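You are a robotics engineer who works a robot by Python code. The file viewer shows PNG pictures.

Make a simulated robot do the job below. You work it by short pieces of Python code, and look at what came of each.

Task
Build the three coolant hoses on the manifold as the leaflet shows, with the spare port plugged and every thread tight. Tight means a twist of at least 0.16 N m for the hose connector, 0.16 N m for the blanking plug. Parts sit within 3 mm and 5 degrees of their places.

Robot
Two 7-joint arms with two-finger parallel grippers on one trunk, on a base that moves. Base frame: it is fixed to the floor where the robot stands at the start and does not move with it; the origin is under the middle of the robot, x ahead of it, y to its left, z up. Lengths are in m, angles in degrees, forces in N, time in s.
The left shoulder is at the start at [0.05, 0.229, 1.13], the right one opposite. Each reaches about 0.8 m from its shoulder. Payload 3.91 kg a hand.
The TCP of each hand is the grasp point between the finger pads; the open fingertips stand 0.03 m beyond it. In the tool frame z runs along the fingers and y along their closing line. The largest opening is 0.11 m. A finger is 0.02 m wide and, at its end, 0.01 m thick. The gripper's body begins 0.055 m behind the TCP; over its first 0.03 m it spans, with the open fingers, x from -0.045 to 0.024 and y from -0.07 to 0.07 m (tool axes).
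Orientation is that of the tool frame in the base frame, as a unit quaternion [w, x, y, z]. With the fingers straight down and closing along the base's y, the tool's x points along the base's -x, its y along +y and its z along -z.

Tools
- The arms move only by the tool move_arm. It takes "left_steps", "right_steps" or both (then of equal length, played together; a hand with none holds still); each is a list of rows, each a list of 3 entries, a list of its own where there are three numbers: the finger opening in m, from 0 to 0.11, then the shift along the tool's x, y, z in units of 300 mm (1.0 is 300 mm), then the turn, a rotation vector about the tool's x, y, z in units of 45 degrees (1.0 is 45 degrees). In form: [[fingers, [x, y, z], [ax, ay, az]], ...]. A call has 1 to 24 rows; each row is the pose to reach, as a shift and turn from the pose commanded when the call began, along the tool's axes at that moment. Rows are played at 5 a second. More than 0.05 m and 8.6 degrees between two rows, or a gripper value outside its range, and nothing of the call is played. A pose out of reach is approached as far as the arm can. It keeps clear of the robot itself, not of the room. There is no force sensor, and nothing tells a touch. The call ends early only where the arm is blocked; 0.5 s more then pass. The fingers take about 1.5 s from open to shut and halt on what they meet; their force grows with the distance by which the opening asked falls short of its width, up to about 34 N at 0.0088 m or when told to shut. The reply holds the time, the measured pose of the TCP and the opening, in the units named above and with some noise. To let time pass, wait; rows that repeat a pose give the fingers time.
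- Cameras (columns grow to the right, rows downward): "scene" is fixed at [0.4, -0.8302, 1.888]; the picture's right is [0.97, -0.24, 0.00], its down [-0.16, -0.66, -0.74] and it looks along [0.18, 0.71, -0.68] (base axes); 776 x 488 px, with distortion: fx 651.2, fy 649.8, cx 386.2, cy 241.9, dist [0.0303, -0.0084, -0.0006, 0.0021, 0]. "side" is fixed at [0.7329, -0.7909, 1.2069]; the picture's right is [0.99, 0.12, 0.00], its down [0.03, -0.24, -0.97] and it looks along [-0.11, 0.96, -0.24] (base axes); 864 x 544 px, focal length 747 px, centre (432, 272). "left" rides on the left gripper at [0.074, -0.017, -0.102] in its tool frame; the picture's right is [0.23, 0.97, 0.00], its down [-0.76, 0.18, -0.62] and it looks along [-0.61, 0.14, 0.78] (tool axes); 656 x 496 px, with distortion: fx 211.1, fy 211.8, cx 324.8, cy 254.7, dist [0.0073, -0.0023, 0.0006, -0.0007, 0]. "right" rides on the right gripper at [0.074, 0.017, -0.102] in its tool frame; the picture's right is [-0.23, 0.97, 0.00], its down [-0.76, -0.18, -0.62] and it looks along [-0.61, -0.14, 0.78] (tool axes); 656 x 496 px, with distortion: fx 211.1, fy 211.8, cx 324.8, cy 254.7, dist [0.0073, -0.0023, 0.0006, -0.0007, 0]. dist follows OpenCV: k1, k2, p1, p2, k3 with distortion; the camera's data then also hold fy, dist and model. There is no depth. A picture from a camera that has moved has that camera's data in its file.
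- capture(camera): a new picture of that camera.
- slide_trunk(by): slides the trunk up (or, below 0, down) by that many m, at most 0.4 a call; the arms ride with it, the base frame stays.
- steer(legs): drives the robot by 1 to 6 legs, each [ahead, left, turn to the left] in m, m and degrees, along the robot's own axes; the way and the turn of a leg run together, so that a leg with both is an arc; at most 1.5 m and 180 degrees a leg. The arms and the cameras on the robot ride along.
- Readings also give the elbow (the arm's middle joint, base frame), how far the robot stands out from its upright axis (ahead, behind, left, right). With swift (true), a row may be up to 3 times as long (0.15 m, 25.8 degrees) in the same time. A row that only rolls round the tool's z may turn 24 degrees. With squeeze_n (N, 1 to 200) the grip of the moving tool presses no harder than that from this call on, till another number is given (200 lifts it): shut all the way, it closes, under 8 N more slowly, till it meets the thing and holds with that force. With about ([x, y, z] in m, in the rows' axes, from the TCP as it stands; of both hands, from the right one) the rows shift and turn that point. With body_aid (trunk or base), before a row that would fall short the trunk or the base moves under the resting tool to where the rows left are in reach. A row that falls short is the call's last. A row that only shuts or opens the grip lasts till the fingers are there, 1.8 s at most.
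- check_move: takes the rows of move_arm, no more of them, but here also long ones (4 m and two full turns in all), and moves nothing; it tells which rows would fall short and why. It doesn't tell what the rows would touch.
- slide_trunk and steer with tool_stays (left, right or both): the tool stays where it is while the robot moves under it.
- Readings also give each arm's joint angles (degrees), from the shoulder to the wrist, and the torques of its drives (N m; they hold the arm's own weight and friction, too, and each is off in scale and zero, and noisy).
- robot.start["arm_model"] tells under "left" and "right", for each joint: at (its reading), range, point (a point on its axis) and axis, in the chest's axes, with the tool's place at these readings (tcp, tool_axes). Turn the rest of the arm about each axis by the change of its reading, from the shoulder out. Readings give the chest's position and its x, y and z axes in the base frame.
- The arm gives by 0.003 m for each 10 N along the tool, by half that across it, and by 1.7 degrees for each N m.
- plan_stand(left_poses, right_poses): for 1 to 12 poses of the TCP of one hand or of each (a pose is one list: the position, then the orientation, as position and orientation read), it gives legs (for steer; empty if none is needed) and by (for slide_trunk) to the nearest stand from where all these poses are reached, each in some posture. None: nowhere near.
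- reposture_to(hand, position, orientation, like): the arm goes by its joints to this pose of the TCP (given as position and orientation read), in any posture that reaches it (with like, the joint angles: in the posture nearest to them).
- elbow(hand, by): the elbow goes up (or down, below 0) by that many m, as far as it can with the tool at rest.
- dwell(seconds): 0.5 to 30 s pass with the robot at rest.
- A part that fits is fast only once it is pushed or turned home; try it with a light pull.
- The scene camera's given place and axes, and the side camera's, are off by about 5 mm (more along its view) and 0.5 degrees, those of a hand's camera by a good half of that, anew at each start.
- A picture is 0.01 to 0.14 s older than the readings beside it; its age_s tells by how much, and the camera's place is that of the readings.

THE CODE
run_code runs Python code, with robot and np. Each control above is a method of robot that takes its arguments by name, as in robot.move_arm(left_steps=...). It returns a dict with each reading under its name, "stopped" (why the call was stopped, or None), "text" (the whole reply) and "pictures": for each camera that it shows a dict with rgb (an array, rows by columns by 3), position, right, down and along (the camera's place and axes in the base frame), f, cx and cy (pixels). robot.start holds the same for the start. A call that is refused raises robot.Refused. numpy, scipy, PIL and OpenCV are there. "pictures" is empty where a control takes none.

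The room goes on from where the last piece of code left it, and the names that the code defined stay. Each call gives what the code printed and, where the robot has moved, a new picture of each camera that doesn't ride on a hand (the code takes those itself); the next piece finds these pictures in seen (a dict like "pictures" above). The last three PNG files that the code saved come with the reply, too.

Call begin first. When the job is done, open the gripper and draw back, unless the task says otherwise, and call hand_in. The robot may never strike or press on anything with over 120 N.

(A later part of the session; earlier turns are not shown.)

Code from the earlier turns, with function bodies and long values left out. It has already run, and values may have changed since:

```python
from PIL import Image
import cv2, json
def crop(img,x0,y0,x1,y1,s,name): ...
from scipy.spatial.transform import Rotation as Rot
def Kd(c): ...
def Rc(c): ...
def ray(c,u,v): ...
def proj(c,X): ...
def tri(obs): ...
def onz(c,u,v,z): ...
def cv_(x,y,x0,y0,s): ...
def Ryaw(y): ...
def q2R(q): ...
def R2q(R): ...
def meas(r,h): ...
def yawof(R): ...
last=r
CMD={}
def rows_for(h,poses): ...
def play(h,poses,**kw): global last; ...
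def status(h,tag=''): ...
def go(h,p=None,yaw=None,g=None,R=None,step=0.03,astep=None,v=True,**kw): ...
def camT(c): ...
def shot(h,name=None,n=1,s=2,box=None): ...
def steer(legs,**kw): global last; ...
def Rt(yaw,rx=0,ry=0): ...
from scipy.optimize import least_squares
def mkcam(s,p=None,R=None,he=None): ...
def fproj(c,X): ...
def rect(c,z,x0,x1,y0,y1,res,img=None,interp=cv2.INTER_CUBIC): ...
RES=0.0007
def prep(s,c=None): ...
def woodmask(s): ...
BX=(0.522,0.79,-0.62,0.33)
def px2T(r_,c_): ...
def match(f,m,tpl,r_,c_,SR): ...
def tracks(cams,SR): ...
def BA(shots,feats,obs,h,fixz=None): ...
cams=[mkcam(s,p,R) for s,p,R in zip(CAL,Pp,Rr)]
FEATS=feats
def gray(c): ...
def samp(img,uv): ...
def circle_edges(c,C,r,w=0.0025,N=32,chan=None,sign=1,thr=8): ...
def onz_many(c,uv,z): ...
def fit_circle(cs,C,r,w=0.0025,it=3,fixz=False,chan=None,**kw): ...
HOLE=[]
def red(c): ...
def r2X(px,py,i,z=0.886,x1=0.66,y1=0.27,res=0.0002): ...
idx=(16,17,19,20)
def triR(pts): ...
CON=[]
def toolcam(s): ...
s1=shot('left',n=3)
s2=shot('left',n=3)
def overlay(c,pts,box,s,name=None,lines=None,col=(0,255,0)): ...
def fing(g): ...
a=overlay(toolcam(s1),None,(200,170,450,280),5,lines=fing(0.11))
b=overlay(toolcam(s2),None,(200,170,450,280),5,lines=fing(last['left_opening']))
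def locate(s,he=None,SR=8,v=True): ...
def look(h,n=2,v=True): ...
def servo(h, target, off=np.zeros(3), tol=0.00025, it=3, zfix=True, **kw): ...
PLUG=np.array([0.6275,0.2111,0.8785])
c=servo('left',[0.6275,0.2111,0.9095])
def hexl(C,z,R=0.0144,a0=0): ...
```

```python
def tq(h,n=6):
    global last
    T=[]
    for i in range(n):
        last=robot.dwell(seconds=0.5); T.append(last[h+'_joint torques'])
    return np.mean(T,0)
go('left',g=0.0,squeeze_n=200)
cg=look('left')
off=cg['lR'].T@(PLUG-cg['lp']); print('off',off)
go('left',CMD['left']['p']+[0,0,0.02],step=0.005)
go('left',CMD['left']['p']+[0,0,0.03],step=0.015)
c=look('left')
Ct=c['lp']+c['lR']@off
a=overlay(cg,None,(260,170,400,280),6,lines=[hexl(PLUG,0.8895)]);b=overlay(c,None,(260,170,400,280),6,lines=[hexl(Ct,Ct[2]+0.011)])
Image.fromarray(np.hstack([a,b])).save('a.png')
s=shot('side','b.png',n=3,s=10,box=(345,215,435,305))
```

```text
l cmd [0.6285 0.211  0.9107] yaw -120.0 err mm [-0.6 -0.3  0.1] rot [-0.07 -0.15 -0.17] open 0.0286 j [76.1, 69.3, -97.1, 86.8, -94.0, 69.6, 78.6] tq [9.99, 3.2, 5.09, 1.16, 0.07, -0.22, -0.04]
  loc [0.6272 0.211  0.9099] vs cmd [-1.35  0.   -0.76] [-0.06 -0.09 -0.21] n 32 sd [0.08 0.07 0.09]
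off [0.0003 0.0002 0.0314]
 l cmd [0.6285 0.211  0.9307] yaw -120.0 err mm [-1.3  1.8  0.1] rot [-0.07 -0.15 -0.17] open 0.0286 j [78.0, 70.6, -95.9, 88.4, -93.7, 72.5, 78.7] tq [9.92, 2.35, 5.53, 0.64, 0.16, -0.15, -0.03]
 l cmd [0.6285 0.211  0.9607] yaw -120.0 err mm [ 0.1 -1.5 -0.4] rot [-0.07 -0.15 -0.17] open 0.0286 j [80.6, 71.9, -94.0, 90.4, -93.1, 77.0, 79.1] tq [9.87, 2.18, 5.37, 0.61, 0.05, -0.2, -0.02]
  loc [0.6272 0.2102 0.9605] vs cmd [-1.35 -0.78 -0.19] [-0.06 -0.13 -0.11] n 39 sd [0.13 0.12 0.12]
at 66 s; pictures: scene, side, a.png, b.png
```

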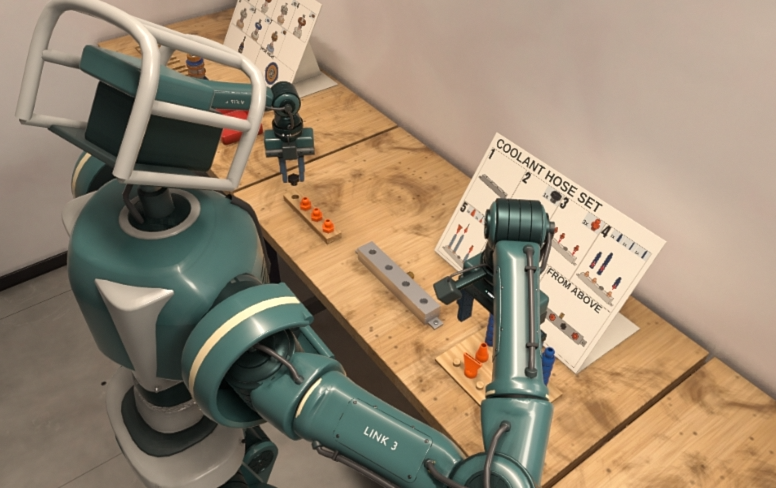

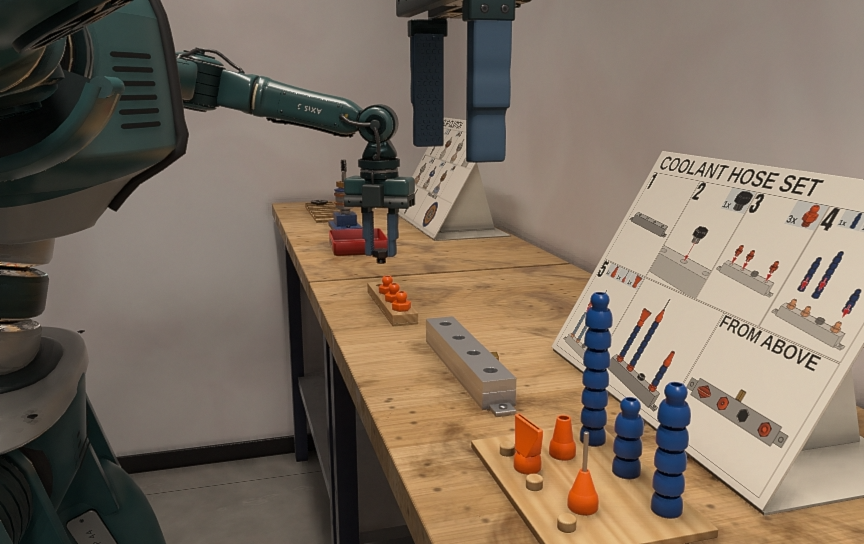

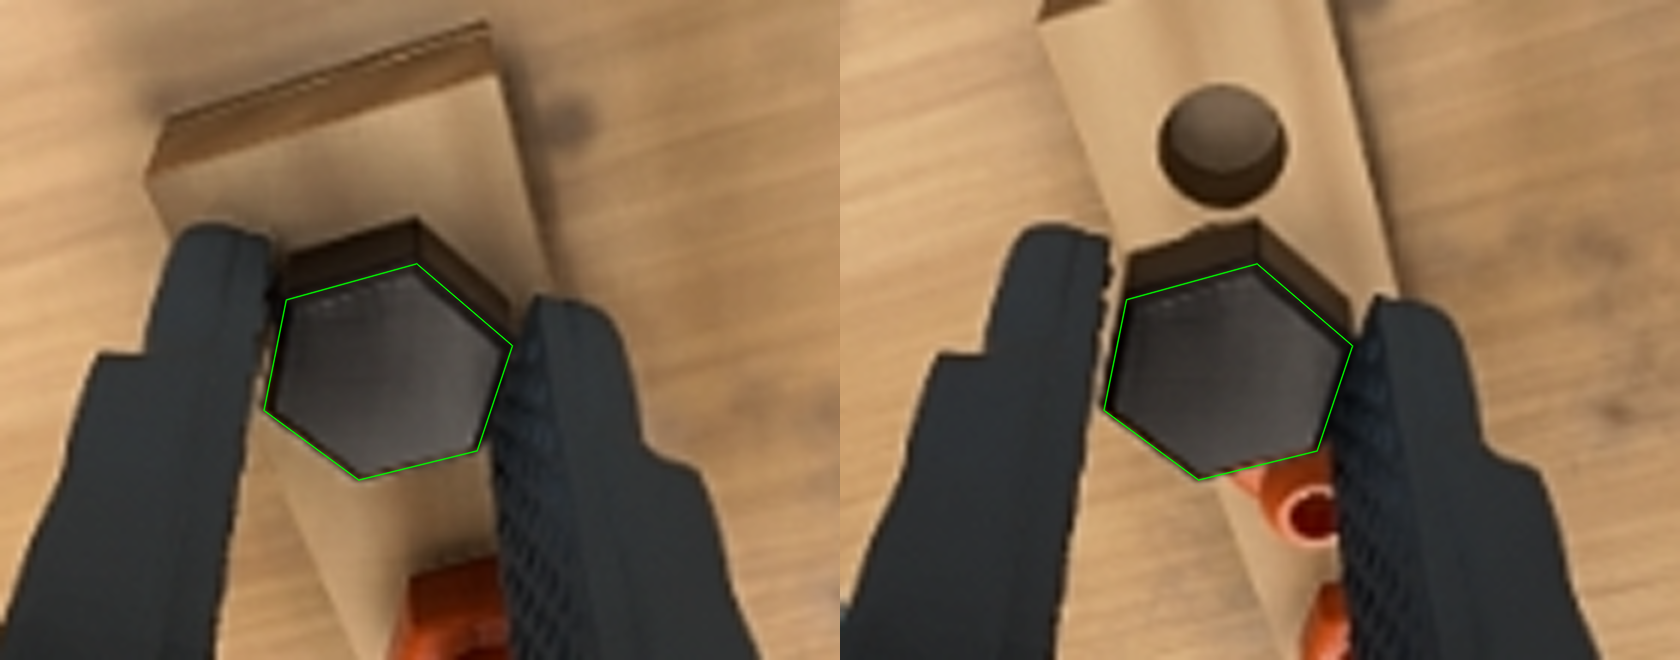

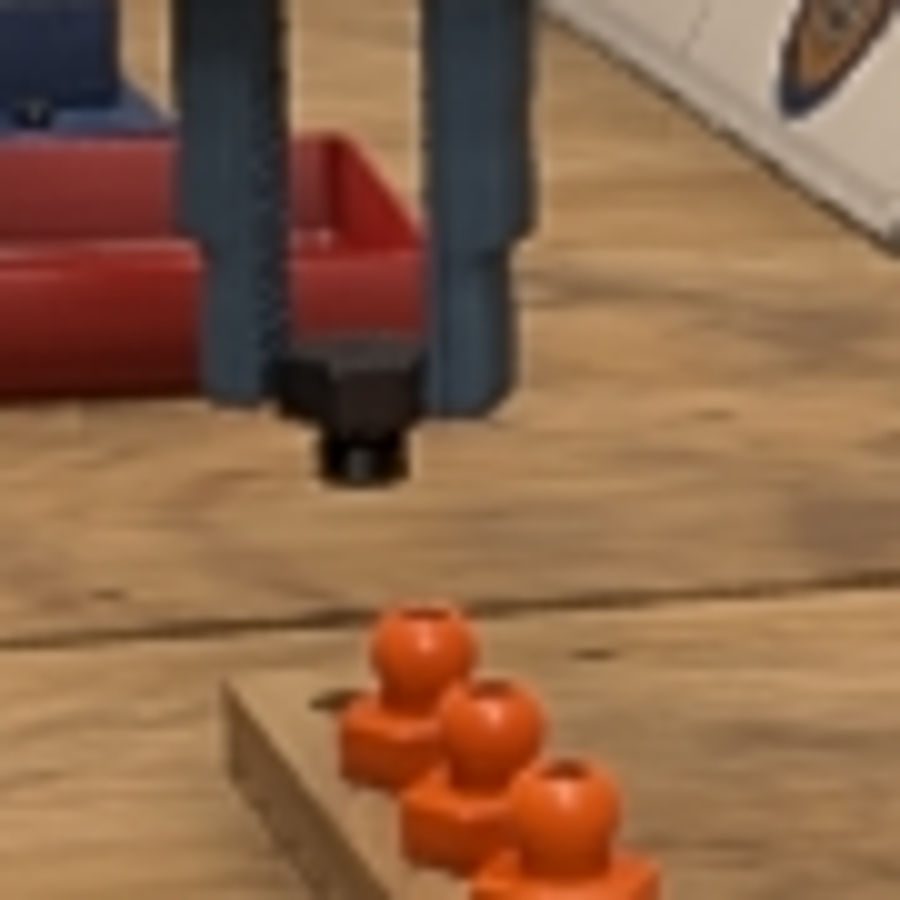

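```python
H=HOLE[2].copy(); H[2]=0.894
go('left',[0.658,H[1],0.965],yaw=240)
go('left',[0.658,H[1],0.943],step=0.01)
c=servo('left',H+[0,0,0.015],off,tol=0.0003)
for k in range(5):
    e=(H-(c['lp']+c['lR']@off)); 
    go('left',CMD['left']['p']+[0.5*e[0],0.5*e[1],-0.002],v=False)
    c=look('left'); print('   head underside',np.round((c['lp']+c['lR']@off-H)*1e3,2),last['left_joint torques'])
s=shot('side','b.png',n=3,s=10,box=(430,300,520,390))
overlay(c,None,(260,170,400,280),6,'a.png',lines=[hexl(c['lp']+c['lR']@off,(c['lp']+c['lR']@off)[2]+0.011)]);
```

```text
l cmd [ 0.658 -0.194  0.965] yaw -120.0 err mm [-0.9  0.   1.3] rot [ 0.11  0.04 -0.17] open 0.0286 j [81.7, 18.0, -93.3, 85.3, -97.5, 83.6, 128.1] tq [14.32, 0.37, 5.94, 1.09, 0.03, -0.27, -0.07]
 l cmd [ 0.658 -0.194  0.943] yaw -120.0 err mm [-1.5  0.8 -0.3] rot [-0.07 -0.15 -0.33] open 0.0286 j [79.6, 17.6, -94.5, 84.2, -99.3, 81.4, 127.7] tq [14.28, 0.54, 5.41, 1.45, 0.04, -0.22, -0.03]
  loc [ 0.6564 -0.1941  0.9425] vs cmd [-1.58 -0.08 -0.45] [-0.04 -0.13 -0.22] n 18 sd [0.13 0.12 0.1 ]
  loc [ 0.6568 -0.1941  0.9413] vs cmd [-1.55 -0.1   0.48] [-0.01 -0.1  -0.19] n 18 sd [0.13 0.12 0.1 ]
  loc [ 0.6568 -0.1942  0.94  ] vs cmd [-1.56 -0.19  0.06] [-0.03 -0.08 -0.18] n 18 sd [0.12 0.12 0.1 ]
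  loc [ 0.6568 -0.1943  0.9399] vs cmd [-1.56 -0.33 -0.47] [-0.03 -0.09 -0.19] n 18 sd [0.12 0.12 0.1 ]
  loc [ 0.6568 -0.1942  0.9389] vs cmd [-1.51 -0.34  0.56] [-0.03 -0.06 -0.17] n 18 sd [0.12 0.12 0.09]
   head underside [ 0.04 -0.09 13.5 ] [14.26, 0.2, 5.31, 1.08, -0.1, -0.28, -0.02]
  loc [ 0.6568 -0.1943  0.9358] vs cmd [-1.55 -0.43 -0.52] [-0.07 -0.1  -0.17] n 17 sd [0.12 0.12 0.09]
   head underside [ 0.   -0.16 10.42] [14.16, 0.14, 5.45, 1.65, 0.0, -0.28, 0.04]
  loc [ 0.6569 -0.1943  0.9345] vs cmd [-1.46 -0.54  0.2 ] [-0.02 -0.1  -0.18] n 17 sd [0.12 0.11 0.09]
   head underside [ 0.09 -0.16  9.14] [14.11, -0.27, 4.93, 1.58, -0.03, -0.28, -0.04]
  loc [ 0.6569 -0.1942  0.9321] vs cmd [-1.41 -0.54 -0.2 ] [-0.07 -0.09 -0.18] n 16 sd [0.12 0.11 0.1 ]
   head underside [ 0.1  -0.1   6.74] [14.0, 0.45, 4.74, 1.73, -0.05, -0.26, -0.05]
  loc [ 0.6569 -0.1941  0.9302] vs cmd [-1.3  -0.46 -0.12] [-0.07 -0.09 -0.18] n 14 sd [0.12 0.11 0.1 ]
   head underside [0.15 0.03 4.82] [14.67, 0.18, 5.34, 1.54, -0.12, -0.32, -0.05]
at 74 s; pictures: scene, side, b.png, a.png
```

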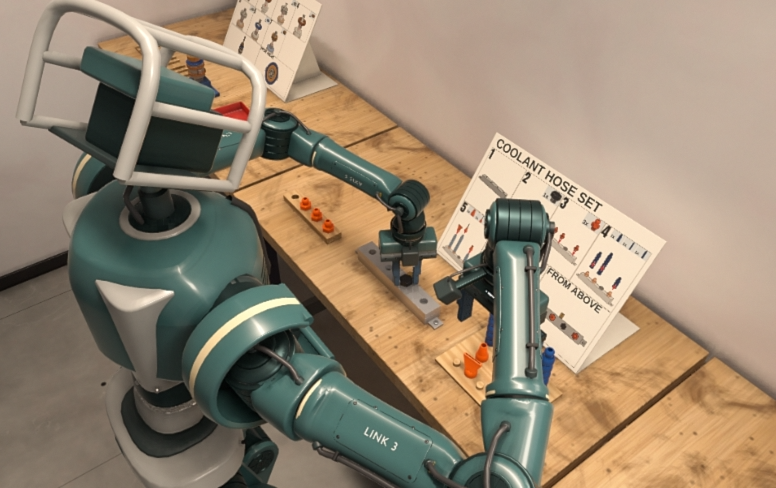

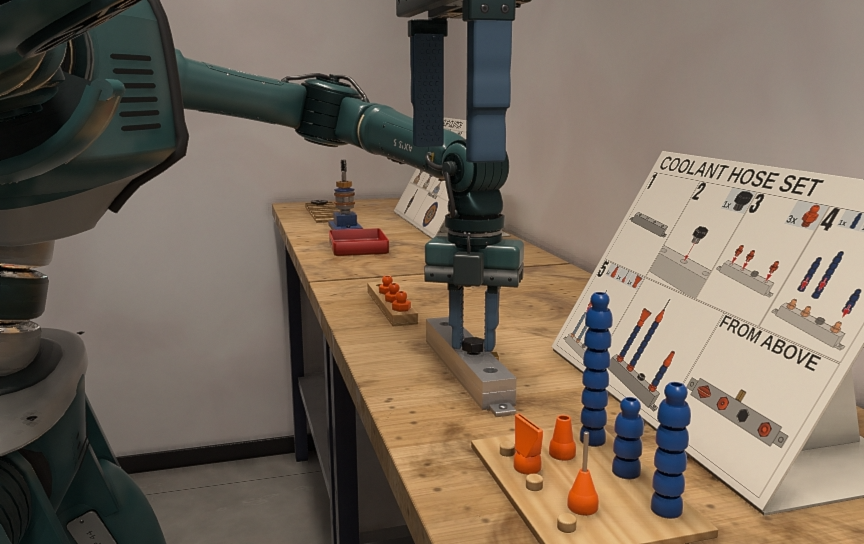

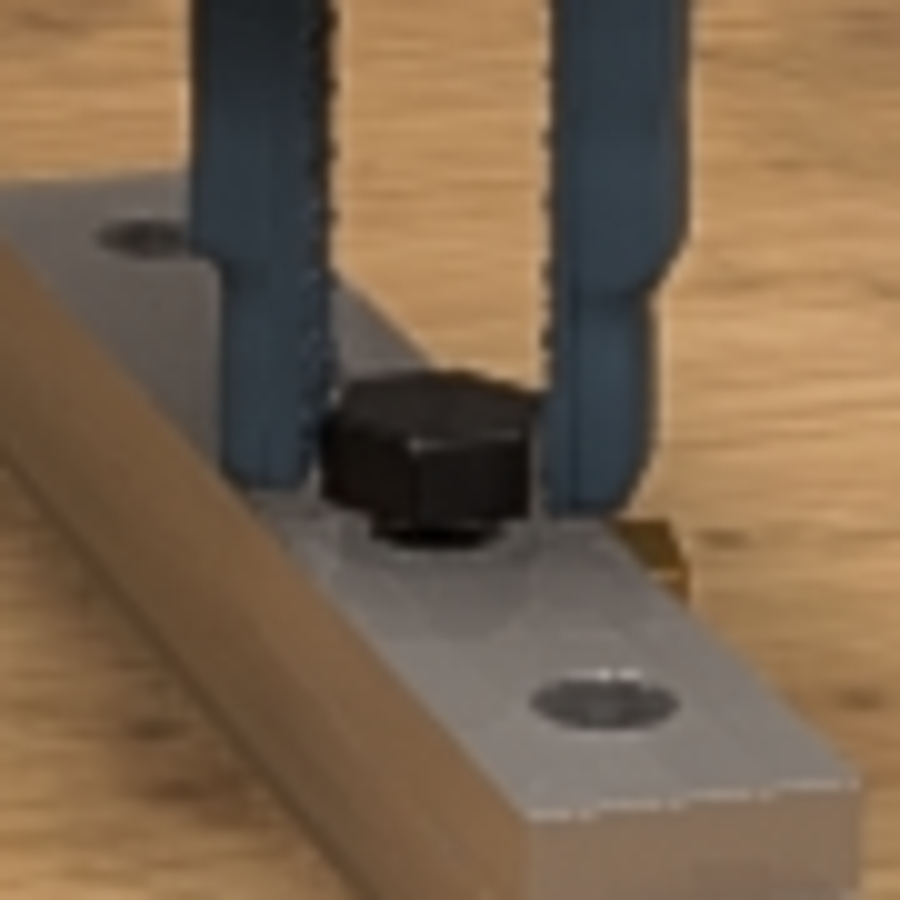

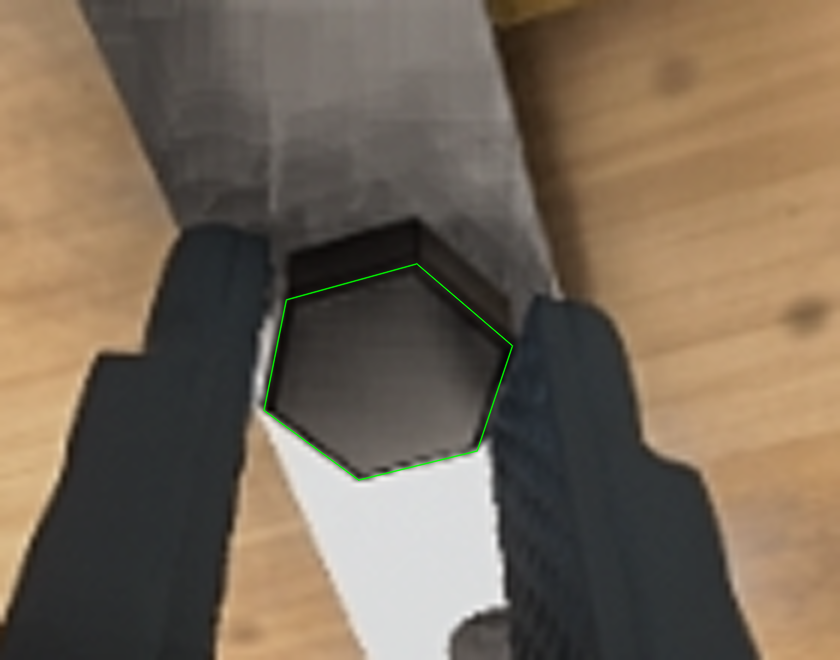

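```python
def rep(h,c=None):
    c=c or look(h,v=False)
    print('  yaw %.0f'%(yawof(CMD[h]['R'])%360),'part-H',np.round((c['lp']+c['lR']@off-H)*1e3,2),'lag',np.round((c['lp']-c['cp'])*1e3,1),'rot',np.round(Rot.from_matrix(c['lR']@c['cR'].T).as_rotvec(degrees=True),2),'n',c['nf'],'g',last[h+'_opening'],'tq',last[h+'_joint torques'],'j7',last[h+'_joint angles'][6])
    return c
T0=tq('left',8); print(T0)
for k in range(2):
    go('left',CMD['left']['p']+[0,0,-0.0015],v=False); c=rep('left')
print(tq('left',6)-T0)
```

```text
[14.5112  0.58    5.295   1.6088  0.0287 -0.2075 -0.015 ]
  yaw 240 part-H [0.14 0.01 4.8 ] lag [-1.3 -0.5  1.4] rot [-0.06 -0.09 -0.17] n 14 g 0.0286 tq [13.14, -0.04, 5.0, 1.19, -0.11, -0.42, 0.0] j7 127.4
  yaw 240 part-H [ 0.12 -0.07  4.77] lag [-1.4 -0.6  2.8] rot [ 0.03 -0.15 -0.18] n 14 g 0.0286 tq [11.25, -0.24, 3.95, 0.98, -0.18, -0.49, -0.05] j7 127.3
[-2.4362 -0.24   -1.5317 -0.2788 -0.0587 -0.2825  0.0067]
at 82 s; pictures: scene, side
```

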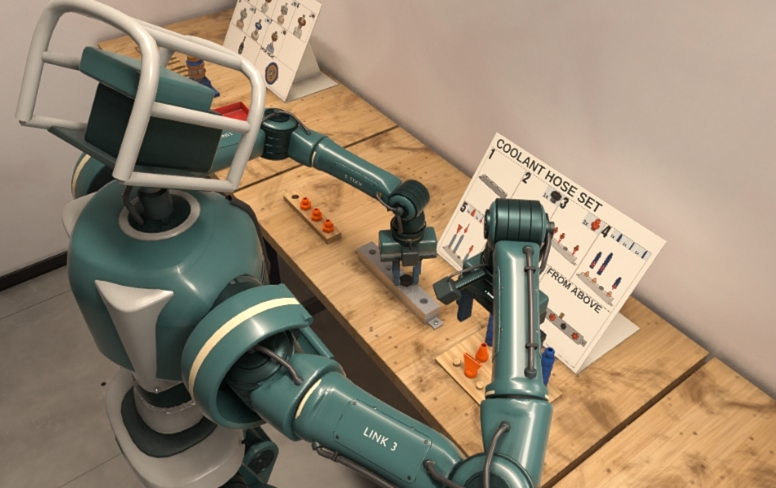

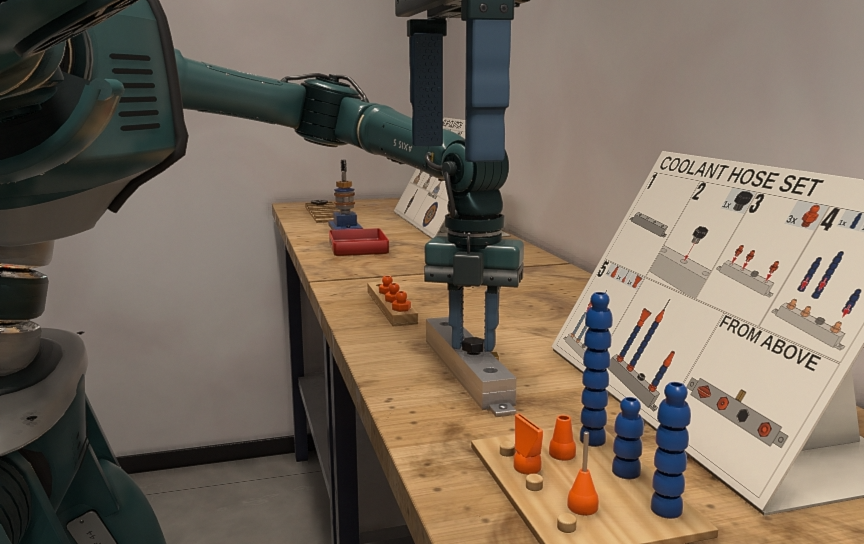

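```python
YW=240
for k in range(8):
    YW-=30
    go('left',yaw=YW,astep=10,v=False); c=rep('left')
    if abs(last['left_joint torques'][6])>0.2: break
s=shot('side','b.png',n=3,s=10,box=(430,300,520,390))
overlay(c,None,(260,170,400,280),6,'a.png');
```

```text
yaw 210 part-H [0.08 0.13 4.61] lag [-1.4 -0.2  2.7] rot [-0.09 -0.14  0.35] n 24 g 0.0286 tq [13.2, 0.85, 4.07, 1.99, 0.05, -0.49, -0.06] j7 97.9
  yaw 180 part-H [-0.01  0.1   4.53] lag [-1.5 -0.   2.6] rot [-0.13 -0.11  0.01] n 28 g 0.0286 tq [12.67, 0.13, 3.77, 1.2, -0.11, -0.58, -0.05] j7 67.7
  yaw 150 part-H [ 0.2  -0.01  4.58] lag [-1.1 -0.   2.6] rot [-0.12  0.03  0.29] n 27 g 0.0286 tq [12.08, 0.35, 3.38, 1.37, 0.07, -0.5, -0.04] j7 38.0
  yaw 120 part-H [-0.04  0.12  4.24] lag [-1.2  0.2  2.3] rot [-0.18 -0.05  0.08] n 19 g 0.0286 tq [12.88, 0.24, 3.97, 1.24, -0.08, -0.61, -0.05] j7 7.8
  yaw 90 part-H [0.   0.14 4.16] lag [-1.   0.1  2.2] rot [-0.15 -0.06  0.24] n 20 g 0.0286 tq [12.2, 0.32, 2.75, 1.04, 0.35, -0.02, -0.02] j7 -22.1
  yaw 60 part-H [0.06 0.1  4.13] lag [-0.8 -0.1  2.2] rot [ 0.02 -0.    0.44] n 33 g 0.0286 tq [11.81, -0.52, 3.42, 1.66, 0.34, -0.67, -0.03] j7 -51.9
  yaw 30 part-H [0.05 0.14 3.88] lag [-0.7 -0.2  1.9] rot [-0.03  0.06  0.12] n 26 g 0.0286 tq [13.0, 0.29, 3.37, 1.1, -0.12, -0.48, -0.08] j7 -82.0
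  yaw 0 part-H [0.05 0.15 3.8 ] lag [-0.8 -0.4  1.9] rot [-0.01  0.02  0.4 ] n 31 g 0.0286 tq [12.9, 0.75, 3.6, 1.22, 0.35, 0.22, -0.08] j7 -111.6
at 90 s; pictures: scene, side, b.png, a.png
```

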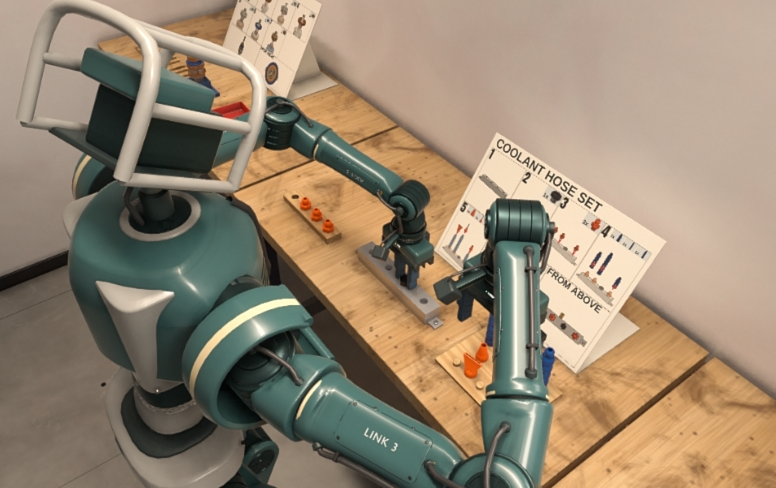

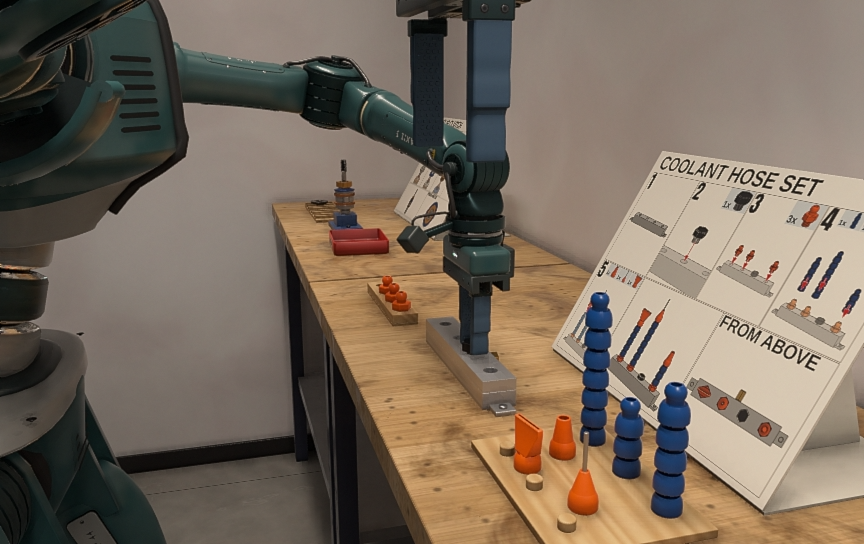

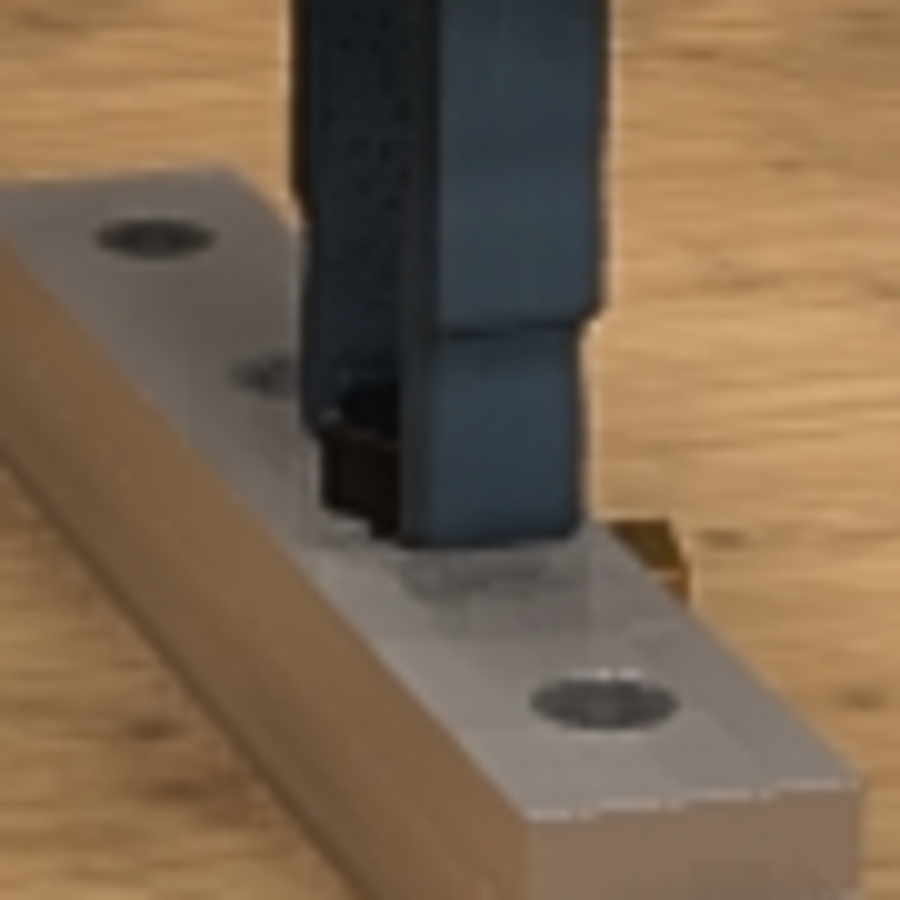

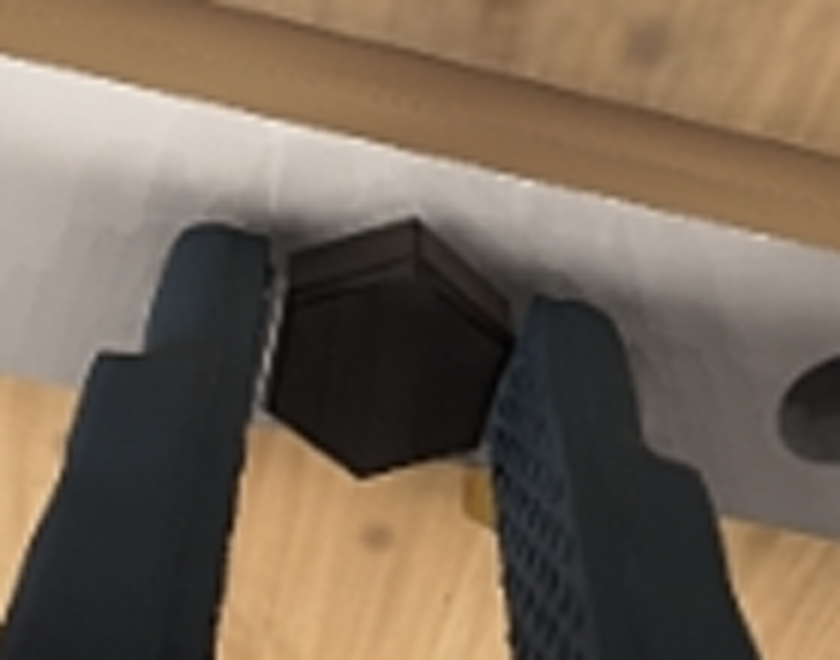

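```python
def regrip(h,c,yaw_new,gopen=0.041):
    # unload, open, wind back, shut again at the same height
    z=c['lp'][2]
    p=CMD[h]['p'].copy(); p[2]=z
    go(h,p,v=False)
    go(h,g=gopen,v=False)
    y0=YW
    n=int(np.ceil(abs(yaw_new-y0)/120))
    for i in range(1,n+1): go(h,yaw=y0+(yaw_new-y0)*i/n,astep=20,v=False)
    for i in range(2):
        c=look(h,v=False); e=np.array([H[0],H[1],z])-c['lp']
        if np.abs(e).max()<0.0005: break
        go(h,CMD[h]['p']+e,v=False)
    go(h,g=0.0,v=False)
    c=look(h,v=False)
    return c,c['lp'][2]-z
def stroke(h,yend,stepdeg=30,zstop=0.0005,tstop=0.16,pitch=0.0015,verbose=True):
    global YW
    sg=1 if h=='left' else -1
    while YW>yend+1e-6:
        d=min(stepdeg,YW-yend); YW-=d
        go(h,CMD[h]['p']-[0,0,pitch*d/360],yaw=YW,astep=10,v=False)
        c=rep(h) if verbose else look(h,v=False)
        if -sg*last[h+'_joint torques'][6]>tstop: return c,'torque'
        if (c['lp']+c['lR']@off-H)[2]<zstop: return c,'near'
    return c,'end'
for k in range(3):
    c,dz=regrip('left',c,240); YW=240; off[2]+=dz; print('regrip dz',dz,off); 
    go('left',CMD['left']['p']-[0,0,0.0006],v=False)
    c,why=stroke('left',0,stepdeg=60 if k<2 else 30); print(why)
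    if why!='end': break
s=shot('side','b.png',n=3,s=10,box=(430,300,520,390))
overlay(c,None,(260,170,400,280),6,'a.png');
```

```text
regrip dz -0.000554968511342957 [0.0003 0.0002 0.0308]
  yaw 180 part-H [0.12 0.05 3.49] lag [-1.2 -0.2 -0. ] rot [0.08 0.09 0.37] n 28 g 0.0282 tq [14.48, 0.73, 4.66, 1.87, 0.21, -0.22, -0.09] j7 67.7
  yaw 120 part-H [0.11 0.07 3.24] lag [-1. -0. -0.] rot [ 0.11  0.03 -0.2 ] n 18 g 0.0282 tq [14.9, 0.53, 5.3, 1.48, 0.03, -0.41, -0.02] j7 7.7
  yaw 60 part-H [-0.03  0.03  3.04] lag [-1.  -0.3  0. ] rot [ 0.23 -0.18  0.13] n 32 g 0.0282 tq [14.76, -0.74, 6.34, 1.52, 0.24, -1.09, -0.02] j7 -52.0
  yaw 0 part-H [-0.03  0.1   2.75] lag [-0.9 -0.4 -0. ] rot [-0.11 -0.07  0.14] n 31 g 0.0282 tq [15.12, 0.15, 5.38, 1.01, 0.2, -0.1, -0.09] j7 -111.8
end
regrip dz -0.0004671969138185794 [0.0003 0.0002 0.0304]
  yaw 180 part-H [0.35 0.07 2.44] lag [-0.9 -0.2  0. ] rot [ 0.02 -0.02 -0.  ] n 27 g 0.0284 tq [14.34, -1.27, 5.02, 2.33, 0.58, -0.46, -0.09] j7 67.4
  yaw 120 part-H [ 0.18 -0.16  2.21] lag [-0.7 -0.2  0.1] rot [-0.01  0.01  0.01] n 18 g 0.0284 tq [14.81, 0.07, 5.17, 1.08, 0.24, -0.28, -0.06] j7 7.7
  yaw 60 part-H [-0.14 -0.2   2.05] lag [-0.8 -0.5  0.1] rot [ 0.03 -0.08  0.09] n 30 g 0.0284 tq [14.97, 1.07, 5.3, 1.46, 0.24, -0.15, -0.1] j7 -52.0
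  yaw 360 part-H [-0.28  0.09  1.71] lag [-1.  -0.5  0.1] rot [ 0.03 -0.03 -0.03] n 30 g 0.0284 tq [15.13, 0.04, 5.13, 1.16, 0.12, -0.2, -0.02] j7 -112.0
end
regrip dz 8.453034475142118e-05 [0.0003 0.0002 0.0305]
  yaw 210 part-H [0.15 0.12 1.52] lag [-1.1 -0.3  0.6] rot [-0.01 -0.08  0.08] n 24 g 0.0285 tq [13.92, 0.33, 4.21, 1.24, 0.04, -0.27, -0.07] j7 97.8
  yaw 180 part-H [0.11 0.1  1.45] lag [-1.1 -0.1  0.7] rot [-0.03 -0.09  0.23] n 27 g 0.0285 tq [13.44, 0.71, 4.13, 1.64, 0.19, -0.22, -0.03] j7 67.7
  yaw 150 part-H [ 0.22 -0.01  1.37] lag [-0.9 -0.1  0.7] rot [-0.08 -0.07  0.27] n 25 g 0.0285 tq [14.56, -0.26, 4.59, 1.45, 0.16, -0.28, -0.03] j7 37.8
  yaw 120 part-H [0.06 0.12 1.18] lag [-0.9  0.1  0.7] rot [-0.11 -0.05  0.11] n 18 g 0.0285 tq [14.11, 0.82, 4.52, 1.56, 0.03, -0.27, -0.03] j7 7.8
  yaw 90 part-H [0.07 0.06 1.08] lag [-0.7 -0.   0.7] rot [-0.08 -0.   -0.27] n 19 g 0.0285 tq [13.76, -0.01, 4.62, 1.02, 0.14, -0.21, -0.05] j7 -22.4
  yaw 60 part-H [-0.01  0.06  1.02] lag [-0.7 -0.2  0.8] rot [-0.   -0.08 -0.28] n 31 g 0.0285 tq [14.13, -1.06, 5.45, 1.75, 0.52, -0.45, -0.06] j7 -52.4
  yaw 30 part-H [0.01 0.12 0.82] lag [-0.6 -0.3  0.7] rot [ 0.01 -0.02 -0.21] n 26 g 0.0285 tq [14.25, -1.2, 5.55, 1.77, 0.57, -0.4, -0.06] j7 -82.2
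  yaw 0 part-H [-0.02  0.14  0.82] lag [-0.7 -0.4  0.8] rot [ 0.01 -0.01  0.01] n 29 g 0.0285 tq [14.45, -1.22, 5.04, 1.82, 0.64, -0.41, -0.09] j7 -112.0
end
at 126 s; pictures: scene, side, b.png, a.png
```

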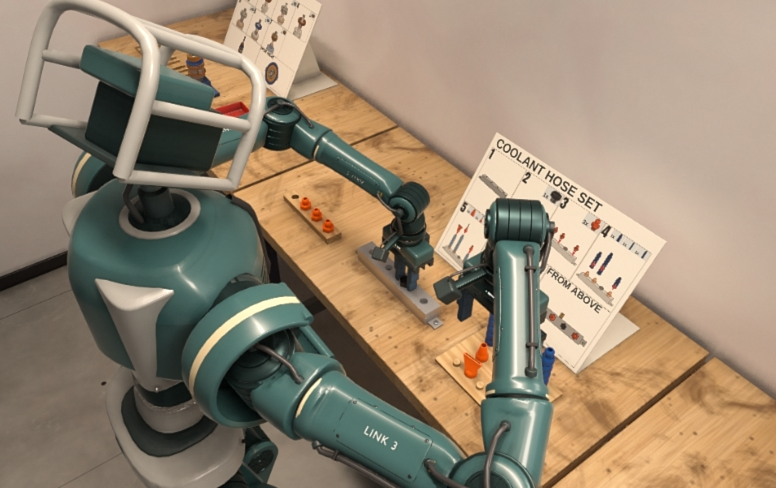

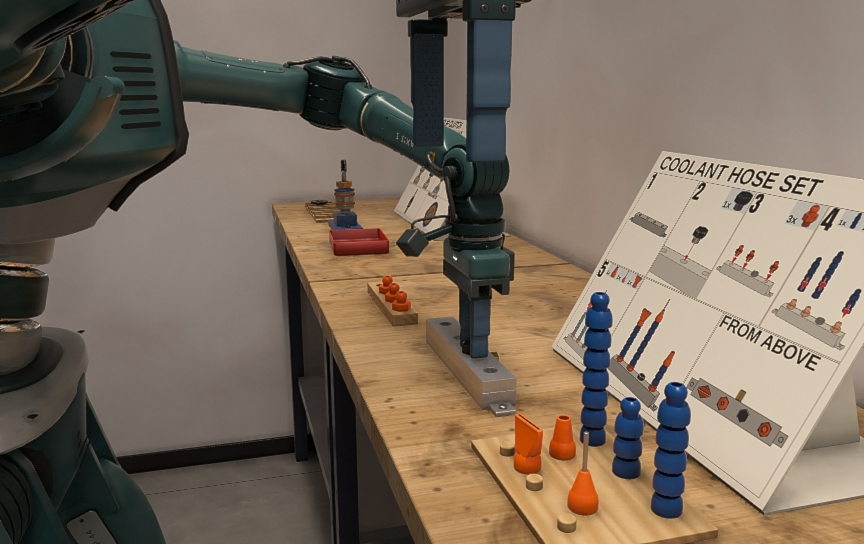

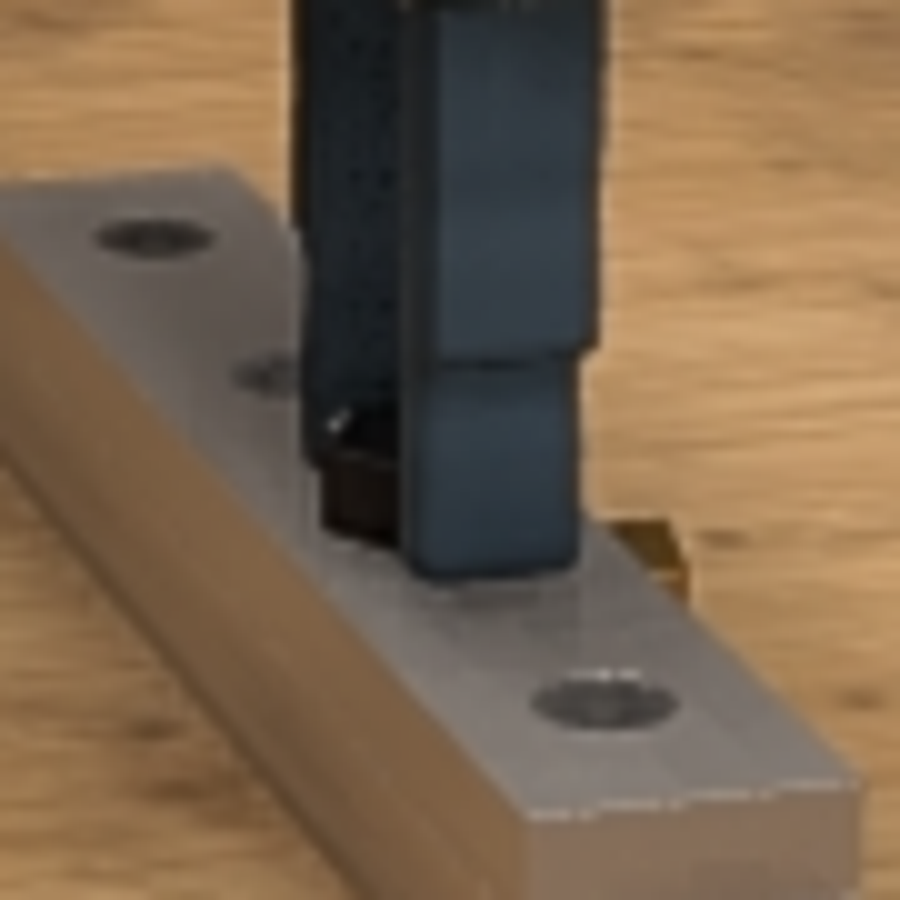

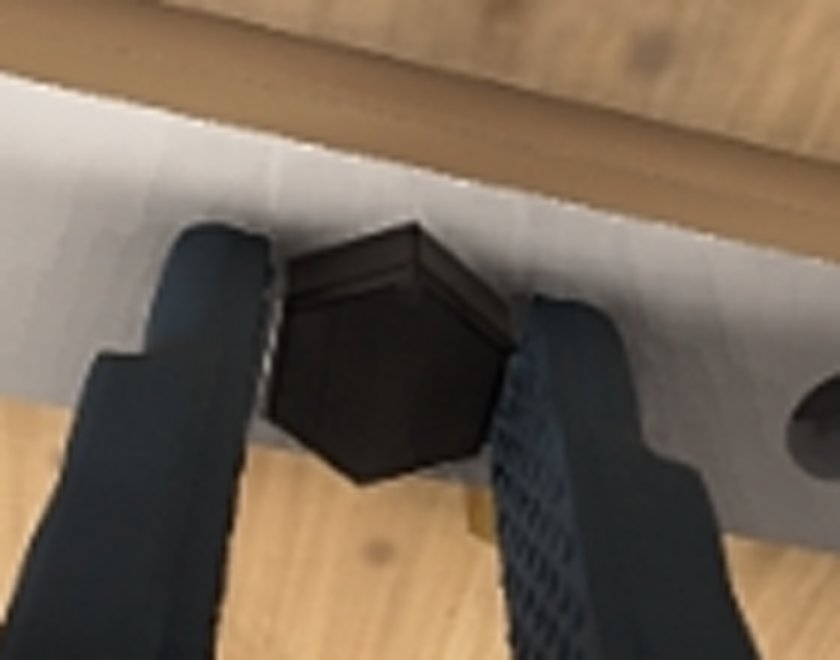

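```python
def regrip(h,c,yaw_new,gopen=0.041,zoff=None):
    global YW
    z=c['lp'][2]; zpart=z-off[2]
    p=CMD[h]['p'].copy(); p[2]=z
    go(h,p,v=False)
    go(h,g=gopen,v=False)
    zt=z if zoff is None else zpart+zoff
    p[2]=zt
    y0=YW
    n=max(1,int(np.ceil(abs(yaw_new-y0)/120)))
    for i in range(1,n+1): go(h,p,yaw=y0+(yaw_new-y0)*i/n,astep=20,v=False)
    for i in range(3):
        c=look(h,v=False); e=np.array([H[0],H[1],zt])-c['lp']
        if np.abs(e).max()<0.0004: break
        go(h,CMD[h]['p']+e,v=False)
    go(h,g=0.0,v=False)
    c=look(h,v=False)
    off[2]=c['lp'][2]-zpart; off[:2]=(c['lR'].T@(np.array([H[0],H[1],zpart])-c['lp']))[:2]; YW=yaw_new
    print('regrip off',off,'g',last[h+'_opening'])
    return c
c=regrip('left',c,240,zoff=0.032)
go('left',CMD['left']['p']-[0,0,0.0006],v=False)
c,why=stroke('left',150,stepdeg=30,zstop=-1,tstop=0.14); print(why)
if why=='end':
    c,why=stroke('left',0,stepdeg=8,zstop=-1,tstop=0.14); print(why)
print(tq('left',6))
overlay(c,None,(260,170,400,280),6,'a.png');
```

```text
regrip off [0.0004 0.     0.0313] g 0.0285
  yaw 210 part-H [-0.12  0.19  0.59] lag [-2.1  0.4  0.5] rot [0.06 0.13 0.25] n 25 g 0.0285 tq [16.01, -0.22, 6.05, 0.91, -0.27, -0.57, -0.05] j7 97.8
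  yaw 180 part-H [-0.09  0.22  0.46] lag [-2.2  0.5  0.5] rot [0.14 0.07 0.19] n 28 g 0.0285 tq [16.46, -0.21, 6.27, 0.44, -0.61, -1.12, -0.04] j7 67.8
  yaw 150 part-H [0.14 0.16 0.42] lag [-1.9  0.6  0.5] rot [0.2  0.15 0.02] n 25 g 0.0285 tq [16.49, -0.41, 6.65, 0.17, -0.73, -1.18, -0.04] j7 37.7
end
  yaw 142 part-H [0.04 0.21 0.27] lag [-1.9  0.7  0.4] rot [0.29 0.18 0.45] n 21 g 0.0285 tq [16.95, 0.18, 6.37, 0.61, -0.82, -1.32, -0.14] j7 29.8
  yaw 134 part-H [0.09 0.23 0.39] lag [-1.9  0.8  0.6] rot [0.22 0.12 0.46] n 20 g 0.0285 tq [16.06, 0.79, 6.3, 1.06, -0.62, -0.91, -0.25] j7 22.1
torque
[15.8683  0.4417  6.0317  0.825  -0.59   -0.785  -0.1183]
at 140 s; pictures: scene, side, a.png
```

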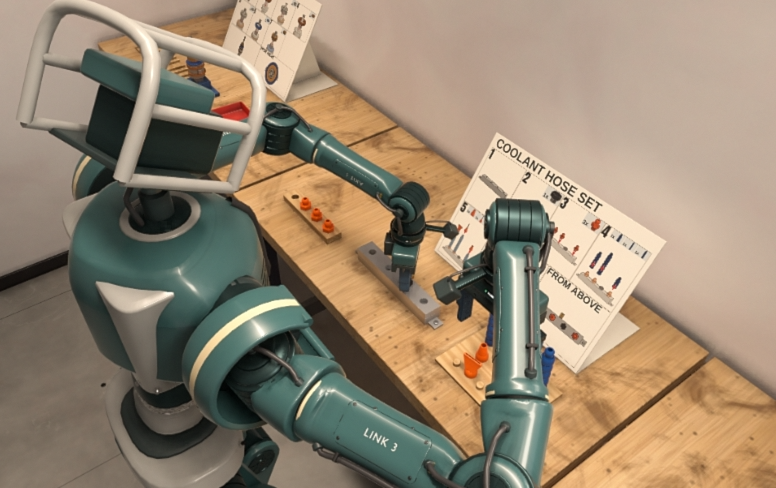

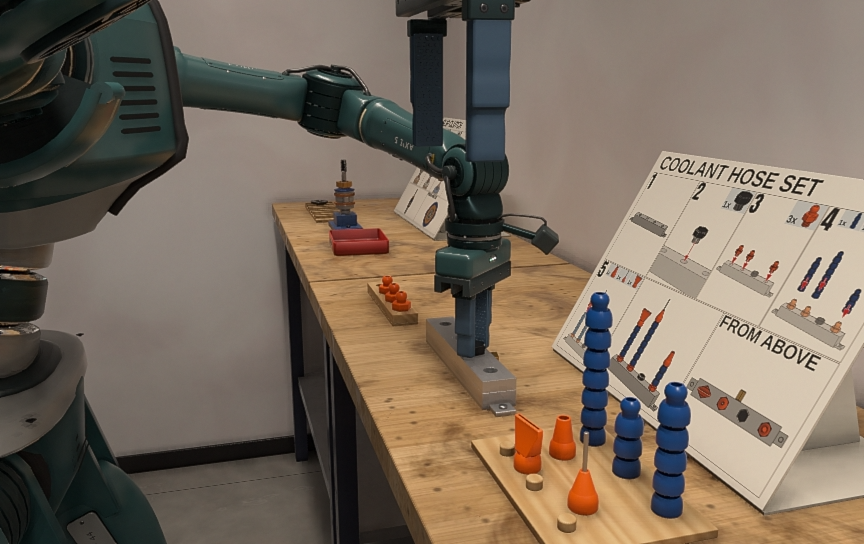

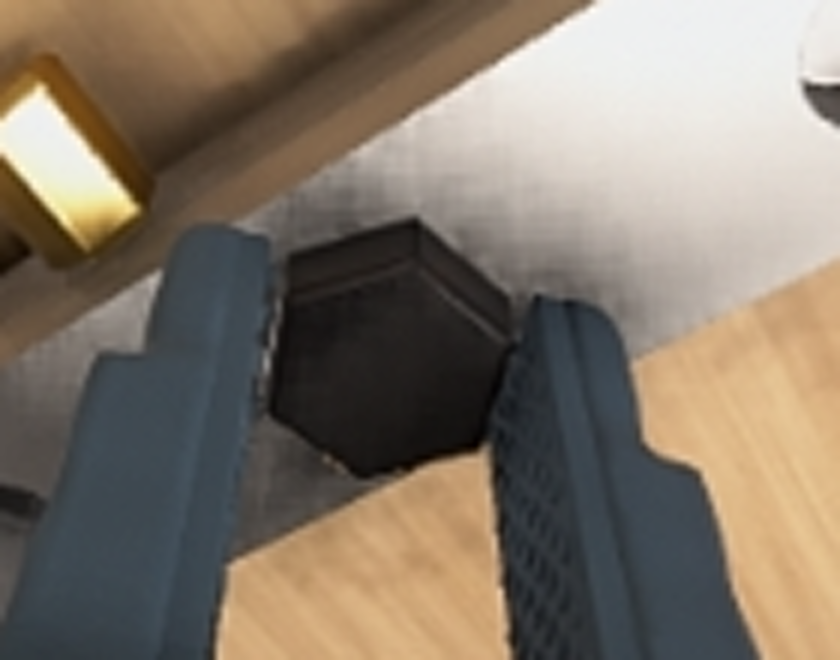

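```python
go('left',CMD['left']['p']+[-0.0008,0.0007,0.0003],v=False); c=rep('left')
for k in range(5):
    YW-=3
    go('left',yaw=YW,v=False); t1=last['left_joint torques'][6]; c=rep('left'); 
    ts=[tq('left',1)[6] for i in range(3)]; print(t1,ts)
    if t1<-0.36: break
overlay(c,None,(260,170,400,280),6,'a.png');
```

```text
yaw 134 part-H [0.18 0.21 0.5 ] lag [-1.1  0.1  0.4] rot [ 0.12 -0.08  0.05] n 20 g 0.0285 tq [16.03, 0.78, 6.05, 1.3, -0.21, -0.28, -0.08] j7 22.1
  yaw 131 part-H [0.25 0.23 0.38] lag [-1.   0.1  0.3] rot [ 0.19 -0.05  0.44] n 18 g 0.0285 tq [16.9, 0.38, 6.01, 1.25, -0.22, -0.26, -0.21] j7 19.3
-0.21 [np.float64(-0.25), np.float64(-0.22), np.float64(-0.21)]
  yaw 128 part-H [0.2  0.24 0.42] lag [-1.   0.1  0.3] rot [ 0.2  -0.05  0.67] n 19 g 0.0285 tq [16.58, 0.42, 6.08, 1.47, -0.16, -0.22, -0.31] j7 16.8
-0.31 [np.float64(-0.27), np.float64(-0.24), np.float64(-0.21)]
  yaw 125 part-H [0.12 0.27 0.29] lag [-1.1  0.2  0.2] rot [ 0.16 -0.13  0.58] n 21 g 0.0285 tq [17.43, 0.05, 6.75, 1.38, -0.22, -0.17, -0.26] j7 13.7
-0.26 [np.float64(-0.24), np.float64(-0.25), np.float64(-0.24)]
  yaw 122 part-H [0.19 0.29 0.27] lag [-1.   0.2  0.2] rot [ 0.16 -0.08  0.65] n 18 g 0.0285 tq [17.69, 0.43, 7.18, 1.16, -0.18, -0.28, -0.37] j7 10.7
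-0.37 [np.float64(-0.3), np.float64(-0.3), np.float64(-0.28)]
at 149 s; pictures: scene, side, a.png
```

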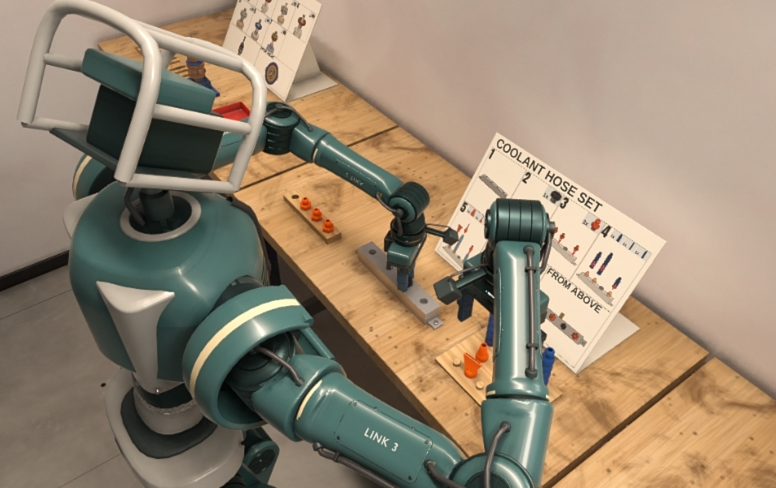

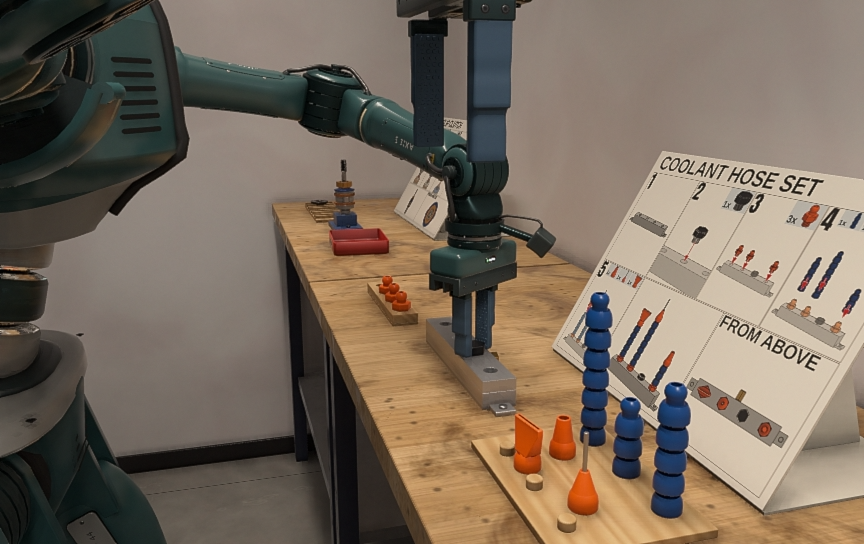

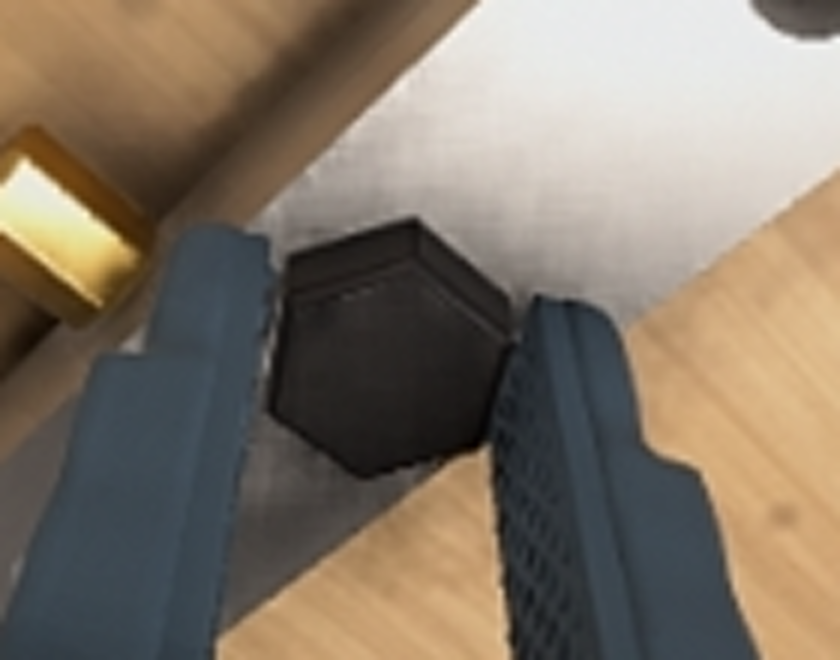

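```python
go('left',g=0.041,v=False)
go('left',CMD['left']['p']+[0,0,0.04],step=0.015,v=False)
c=look('left')
a=overlay(c,None,(240,130,400,260),5,lines=[hexl(H,0.905,a0=2.5)])
CON=[np.array([0.6275,y,0.8785]) for y in (0.0608,0.1108,0.1610)]
def pick_con(C):
    global off,YW
    go('left',[C[0]+0.001,C[1],0.965],yaw=180,v=False)
    go('left',[C[0]+0.001,C[1],0.945],yaw=240,g=0.041,v=False); YW=240
    c=servo('left',[C[0],C[1],0.945],tol=0.0005,it=2)
    go('left',CMD['left']['p']-[0,0,0.035],step=0.008,v=False)
    c=servo('left',[C[0],C[1],0.9100],tol=0.0004,it=3)
    return c
c=pick_con(CON[0])
def circ(C,z,r): return [[C[0]+r*np.cos(t),C[1]+r*np.sin(t),z] for t in np.linspace(0,2*np.pi,33)]
b=overlay(c,None,(240,170,400,300),5,lines=[hexl(CON[0],0.8885),circ(CON[0],0.905,0.0045)])
Image.fromarray(np.hstack([a,b])).save('a.png')
```

```text
loc [ 0.6565 -0.1934  0.9655] vs cmd [-1.55  0.32  0.11] [ 0.05 -0.2   0.03] n 26 sd [0.15 0.11 0.1 ]
  loc [0.6277 0.0613 0.9458] vs cmd [-0.78  0.48  0.84] [-0.13 -0.02  0.04] n 23 sd [0.12 0.1  0.09]
  loc [0.6276 0.0613 0.9457] vs cmd [-0.64  0.94  1.54] [-0.12 -0.03  0.02] n 24 sd [0.12 0.09 0.09]
  loc [0.627  0.0606 0.9447] vs cmd [-1.16  0.7   1.23] [-0.1  -0.08  0.03] n 23 sd [0.12 0.09 0.09]
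  loc [0.6269 0.06   0.9094] vs cmd [-1.2   0.19  0.99] [-0.11 -0.07  0.02] n 17 sd [0.09 0.06 0.09]
  loc [0.6275 0.0607 0.9107] vs cmd [-1.17  0.11  1.66] [-0.12 -0.11  0.01] n 16 sd [0.09 0.06 0.09]
  loc [0.6269 0.0614 0.9098] vs cmd [-1.76  0.76  1.47] [-0.12 -0.11  0.05] n 16 sd [0.09 0.06 0.09]
  loc [0.6275 0.0609 0.9097] vs cmd [-1.73  0.83  1.21] [-0.12 -0.09  0.04] n 16 sd [0.09 0.06 0.09]
at 161 s; pictures: scene, side, a.png
```

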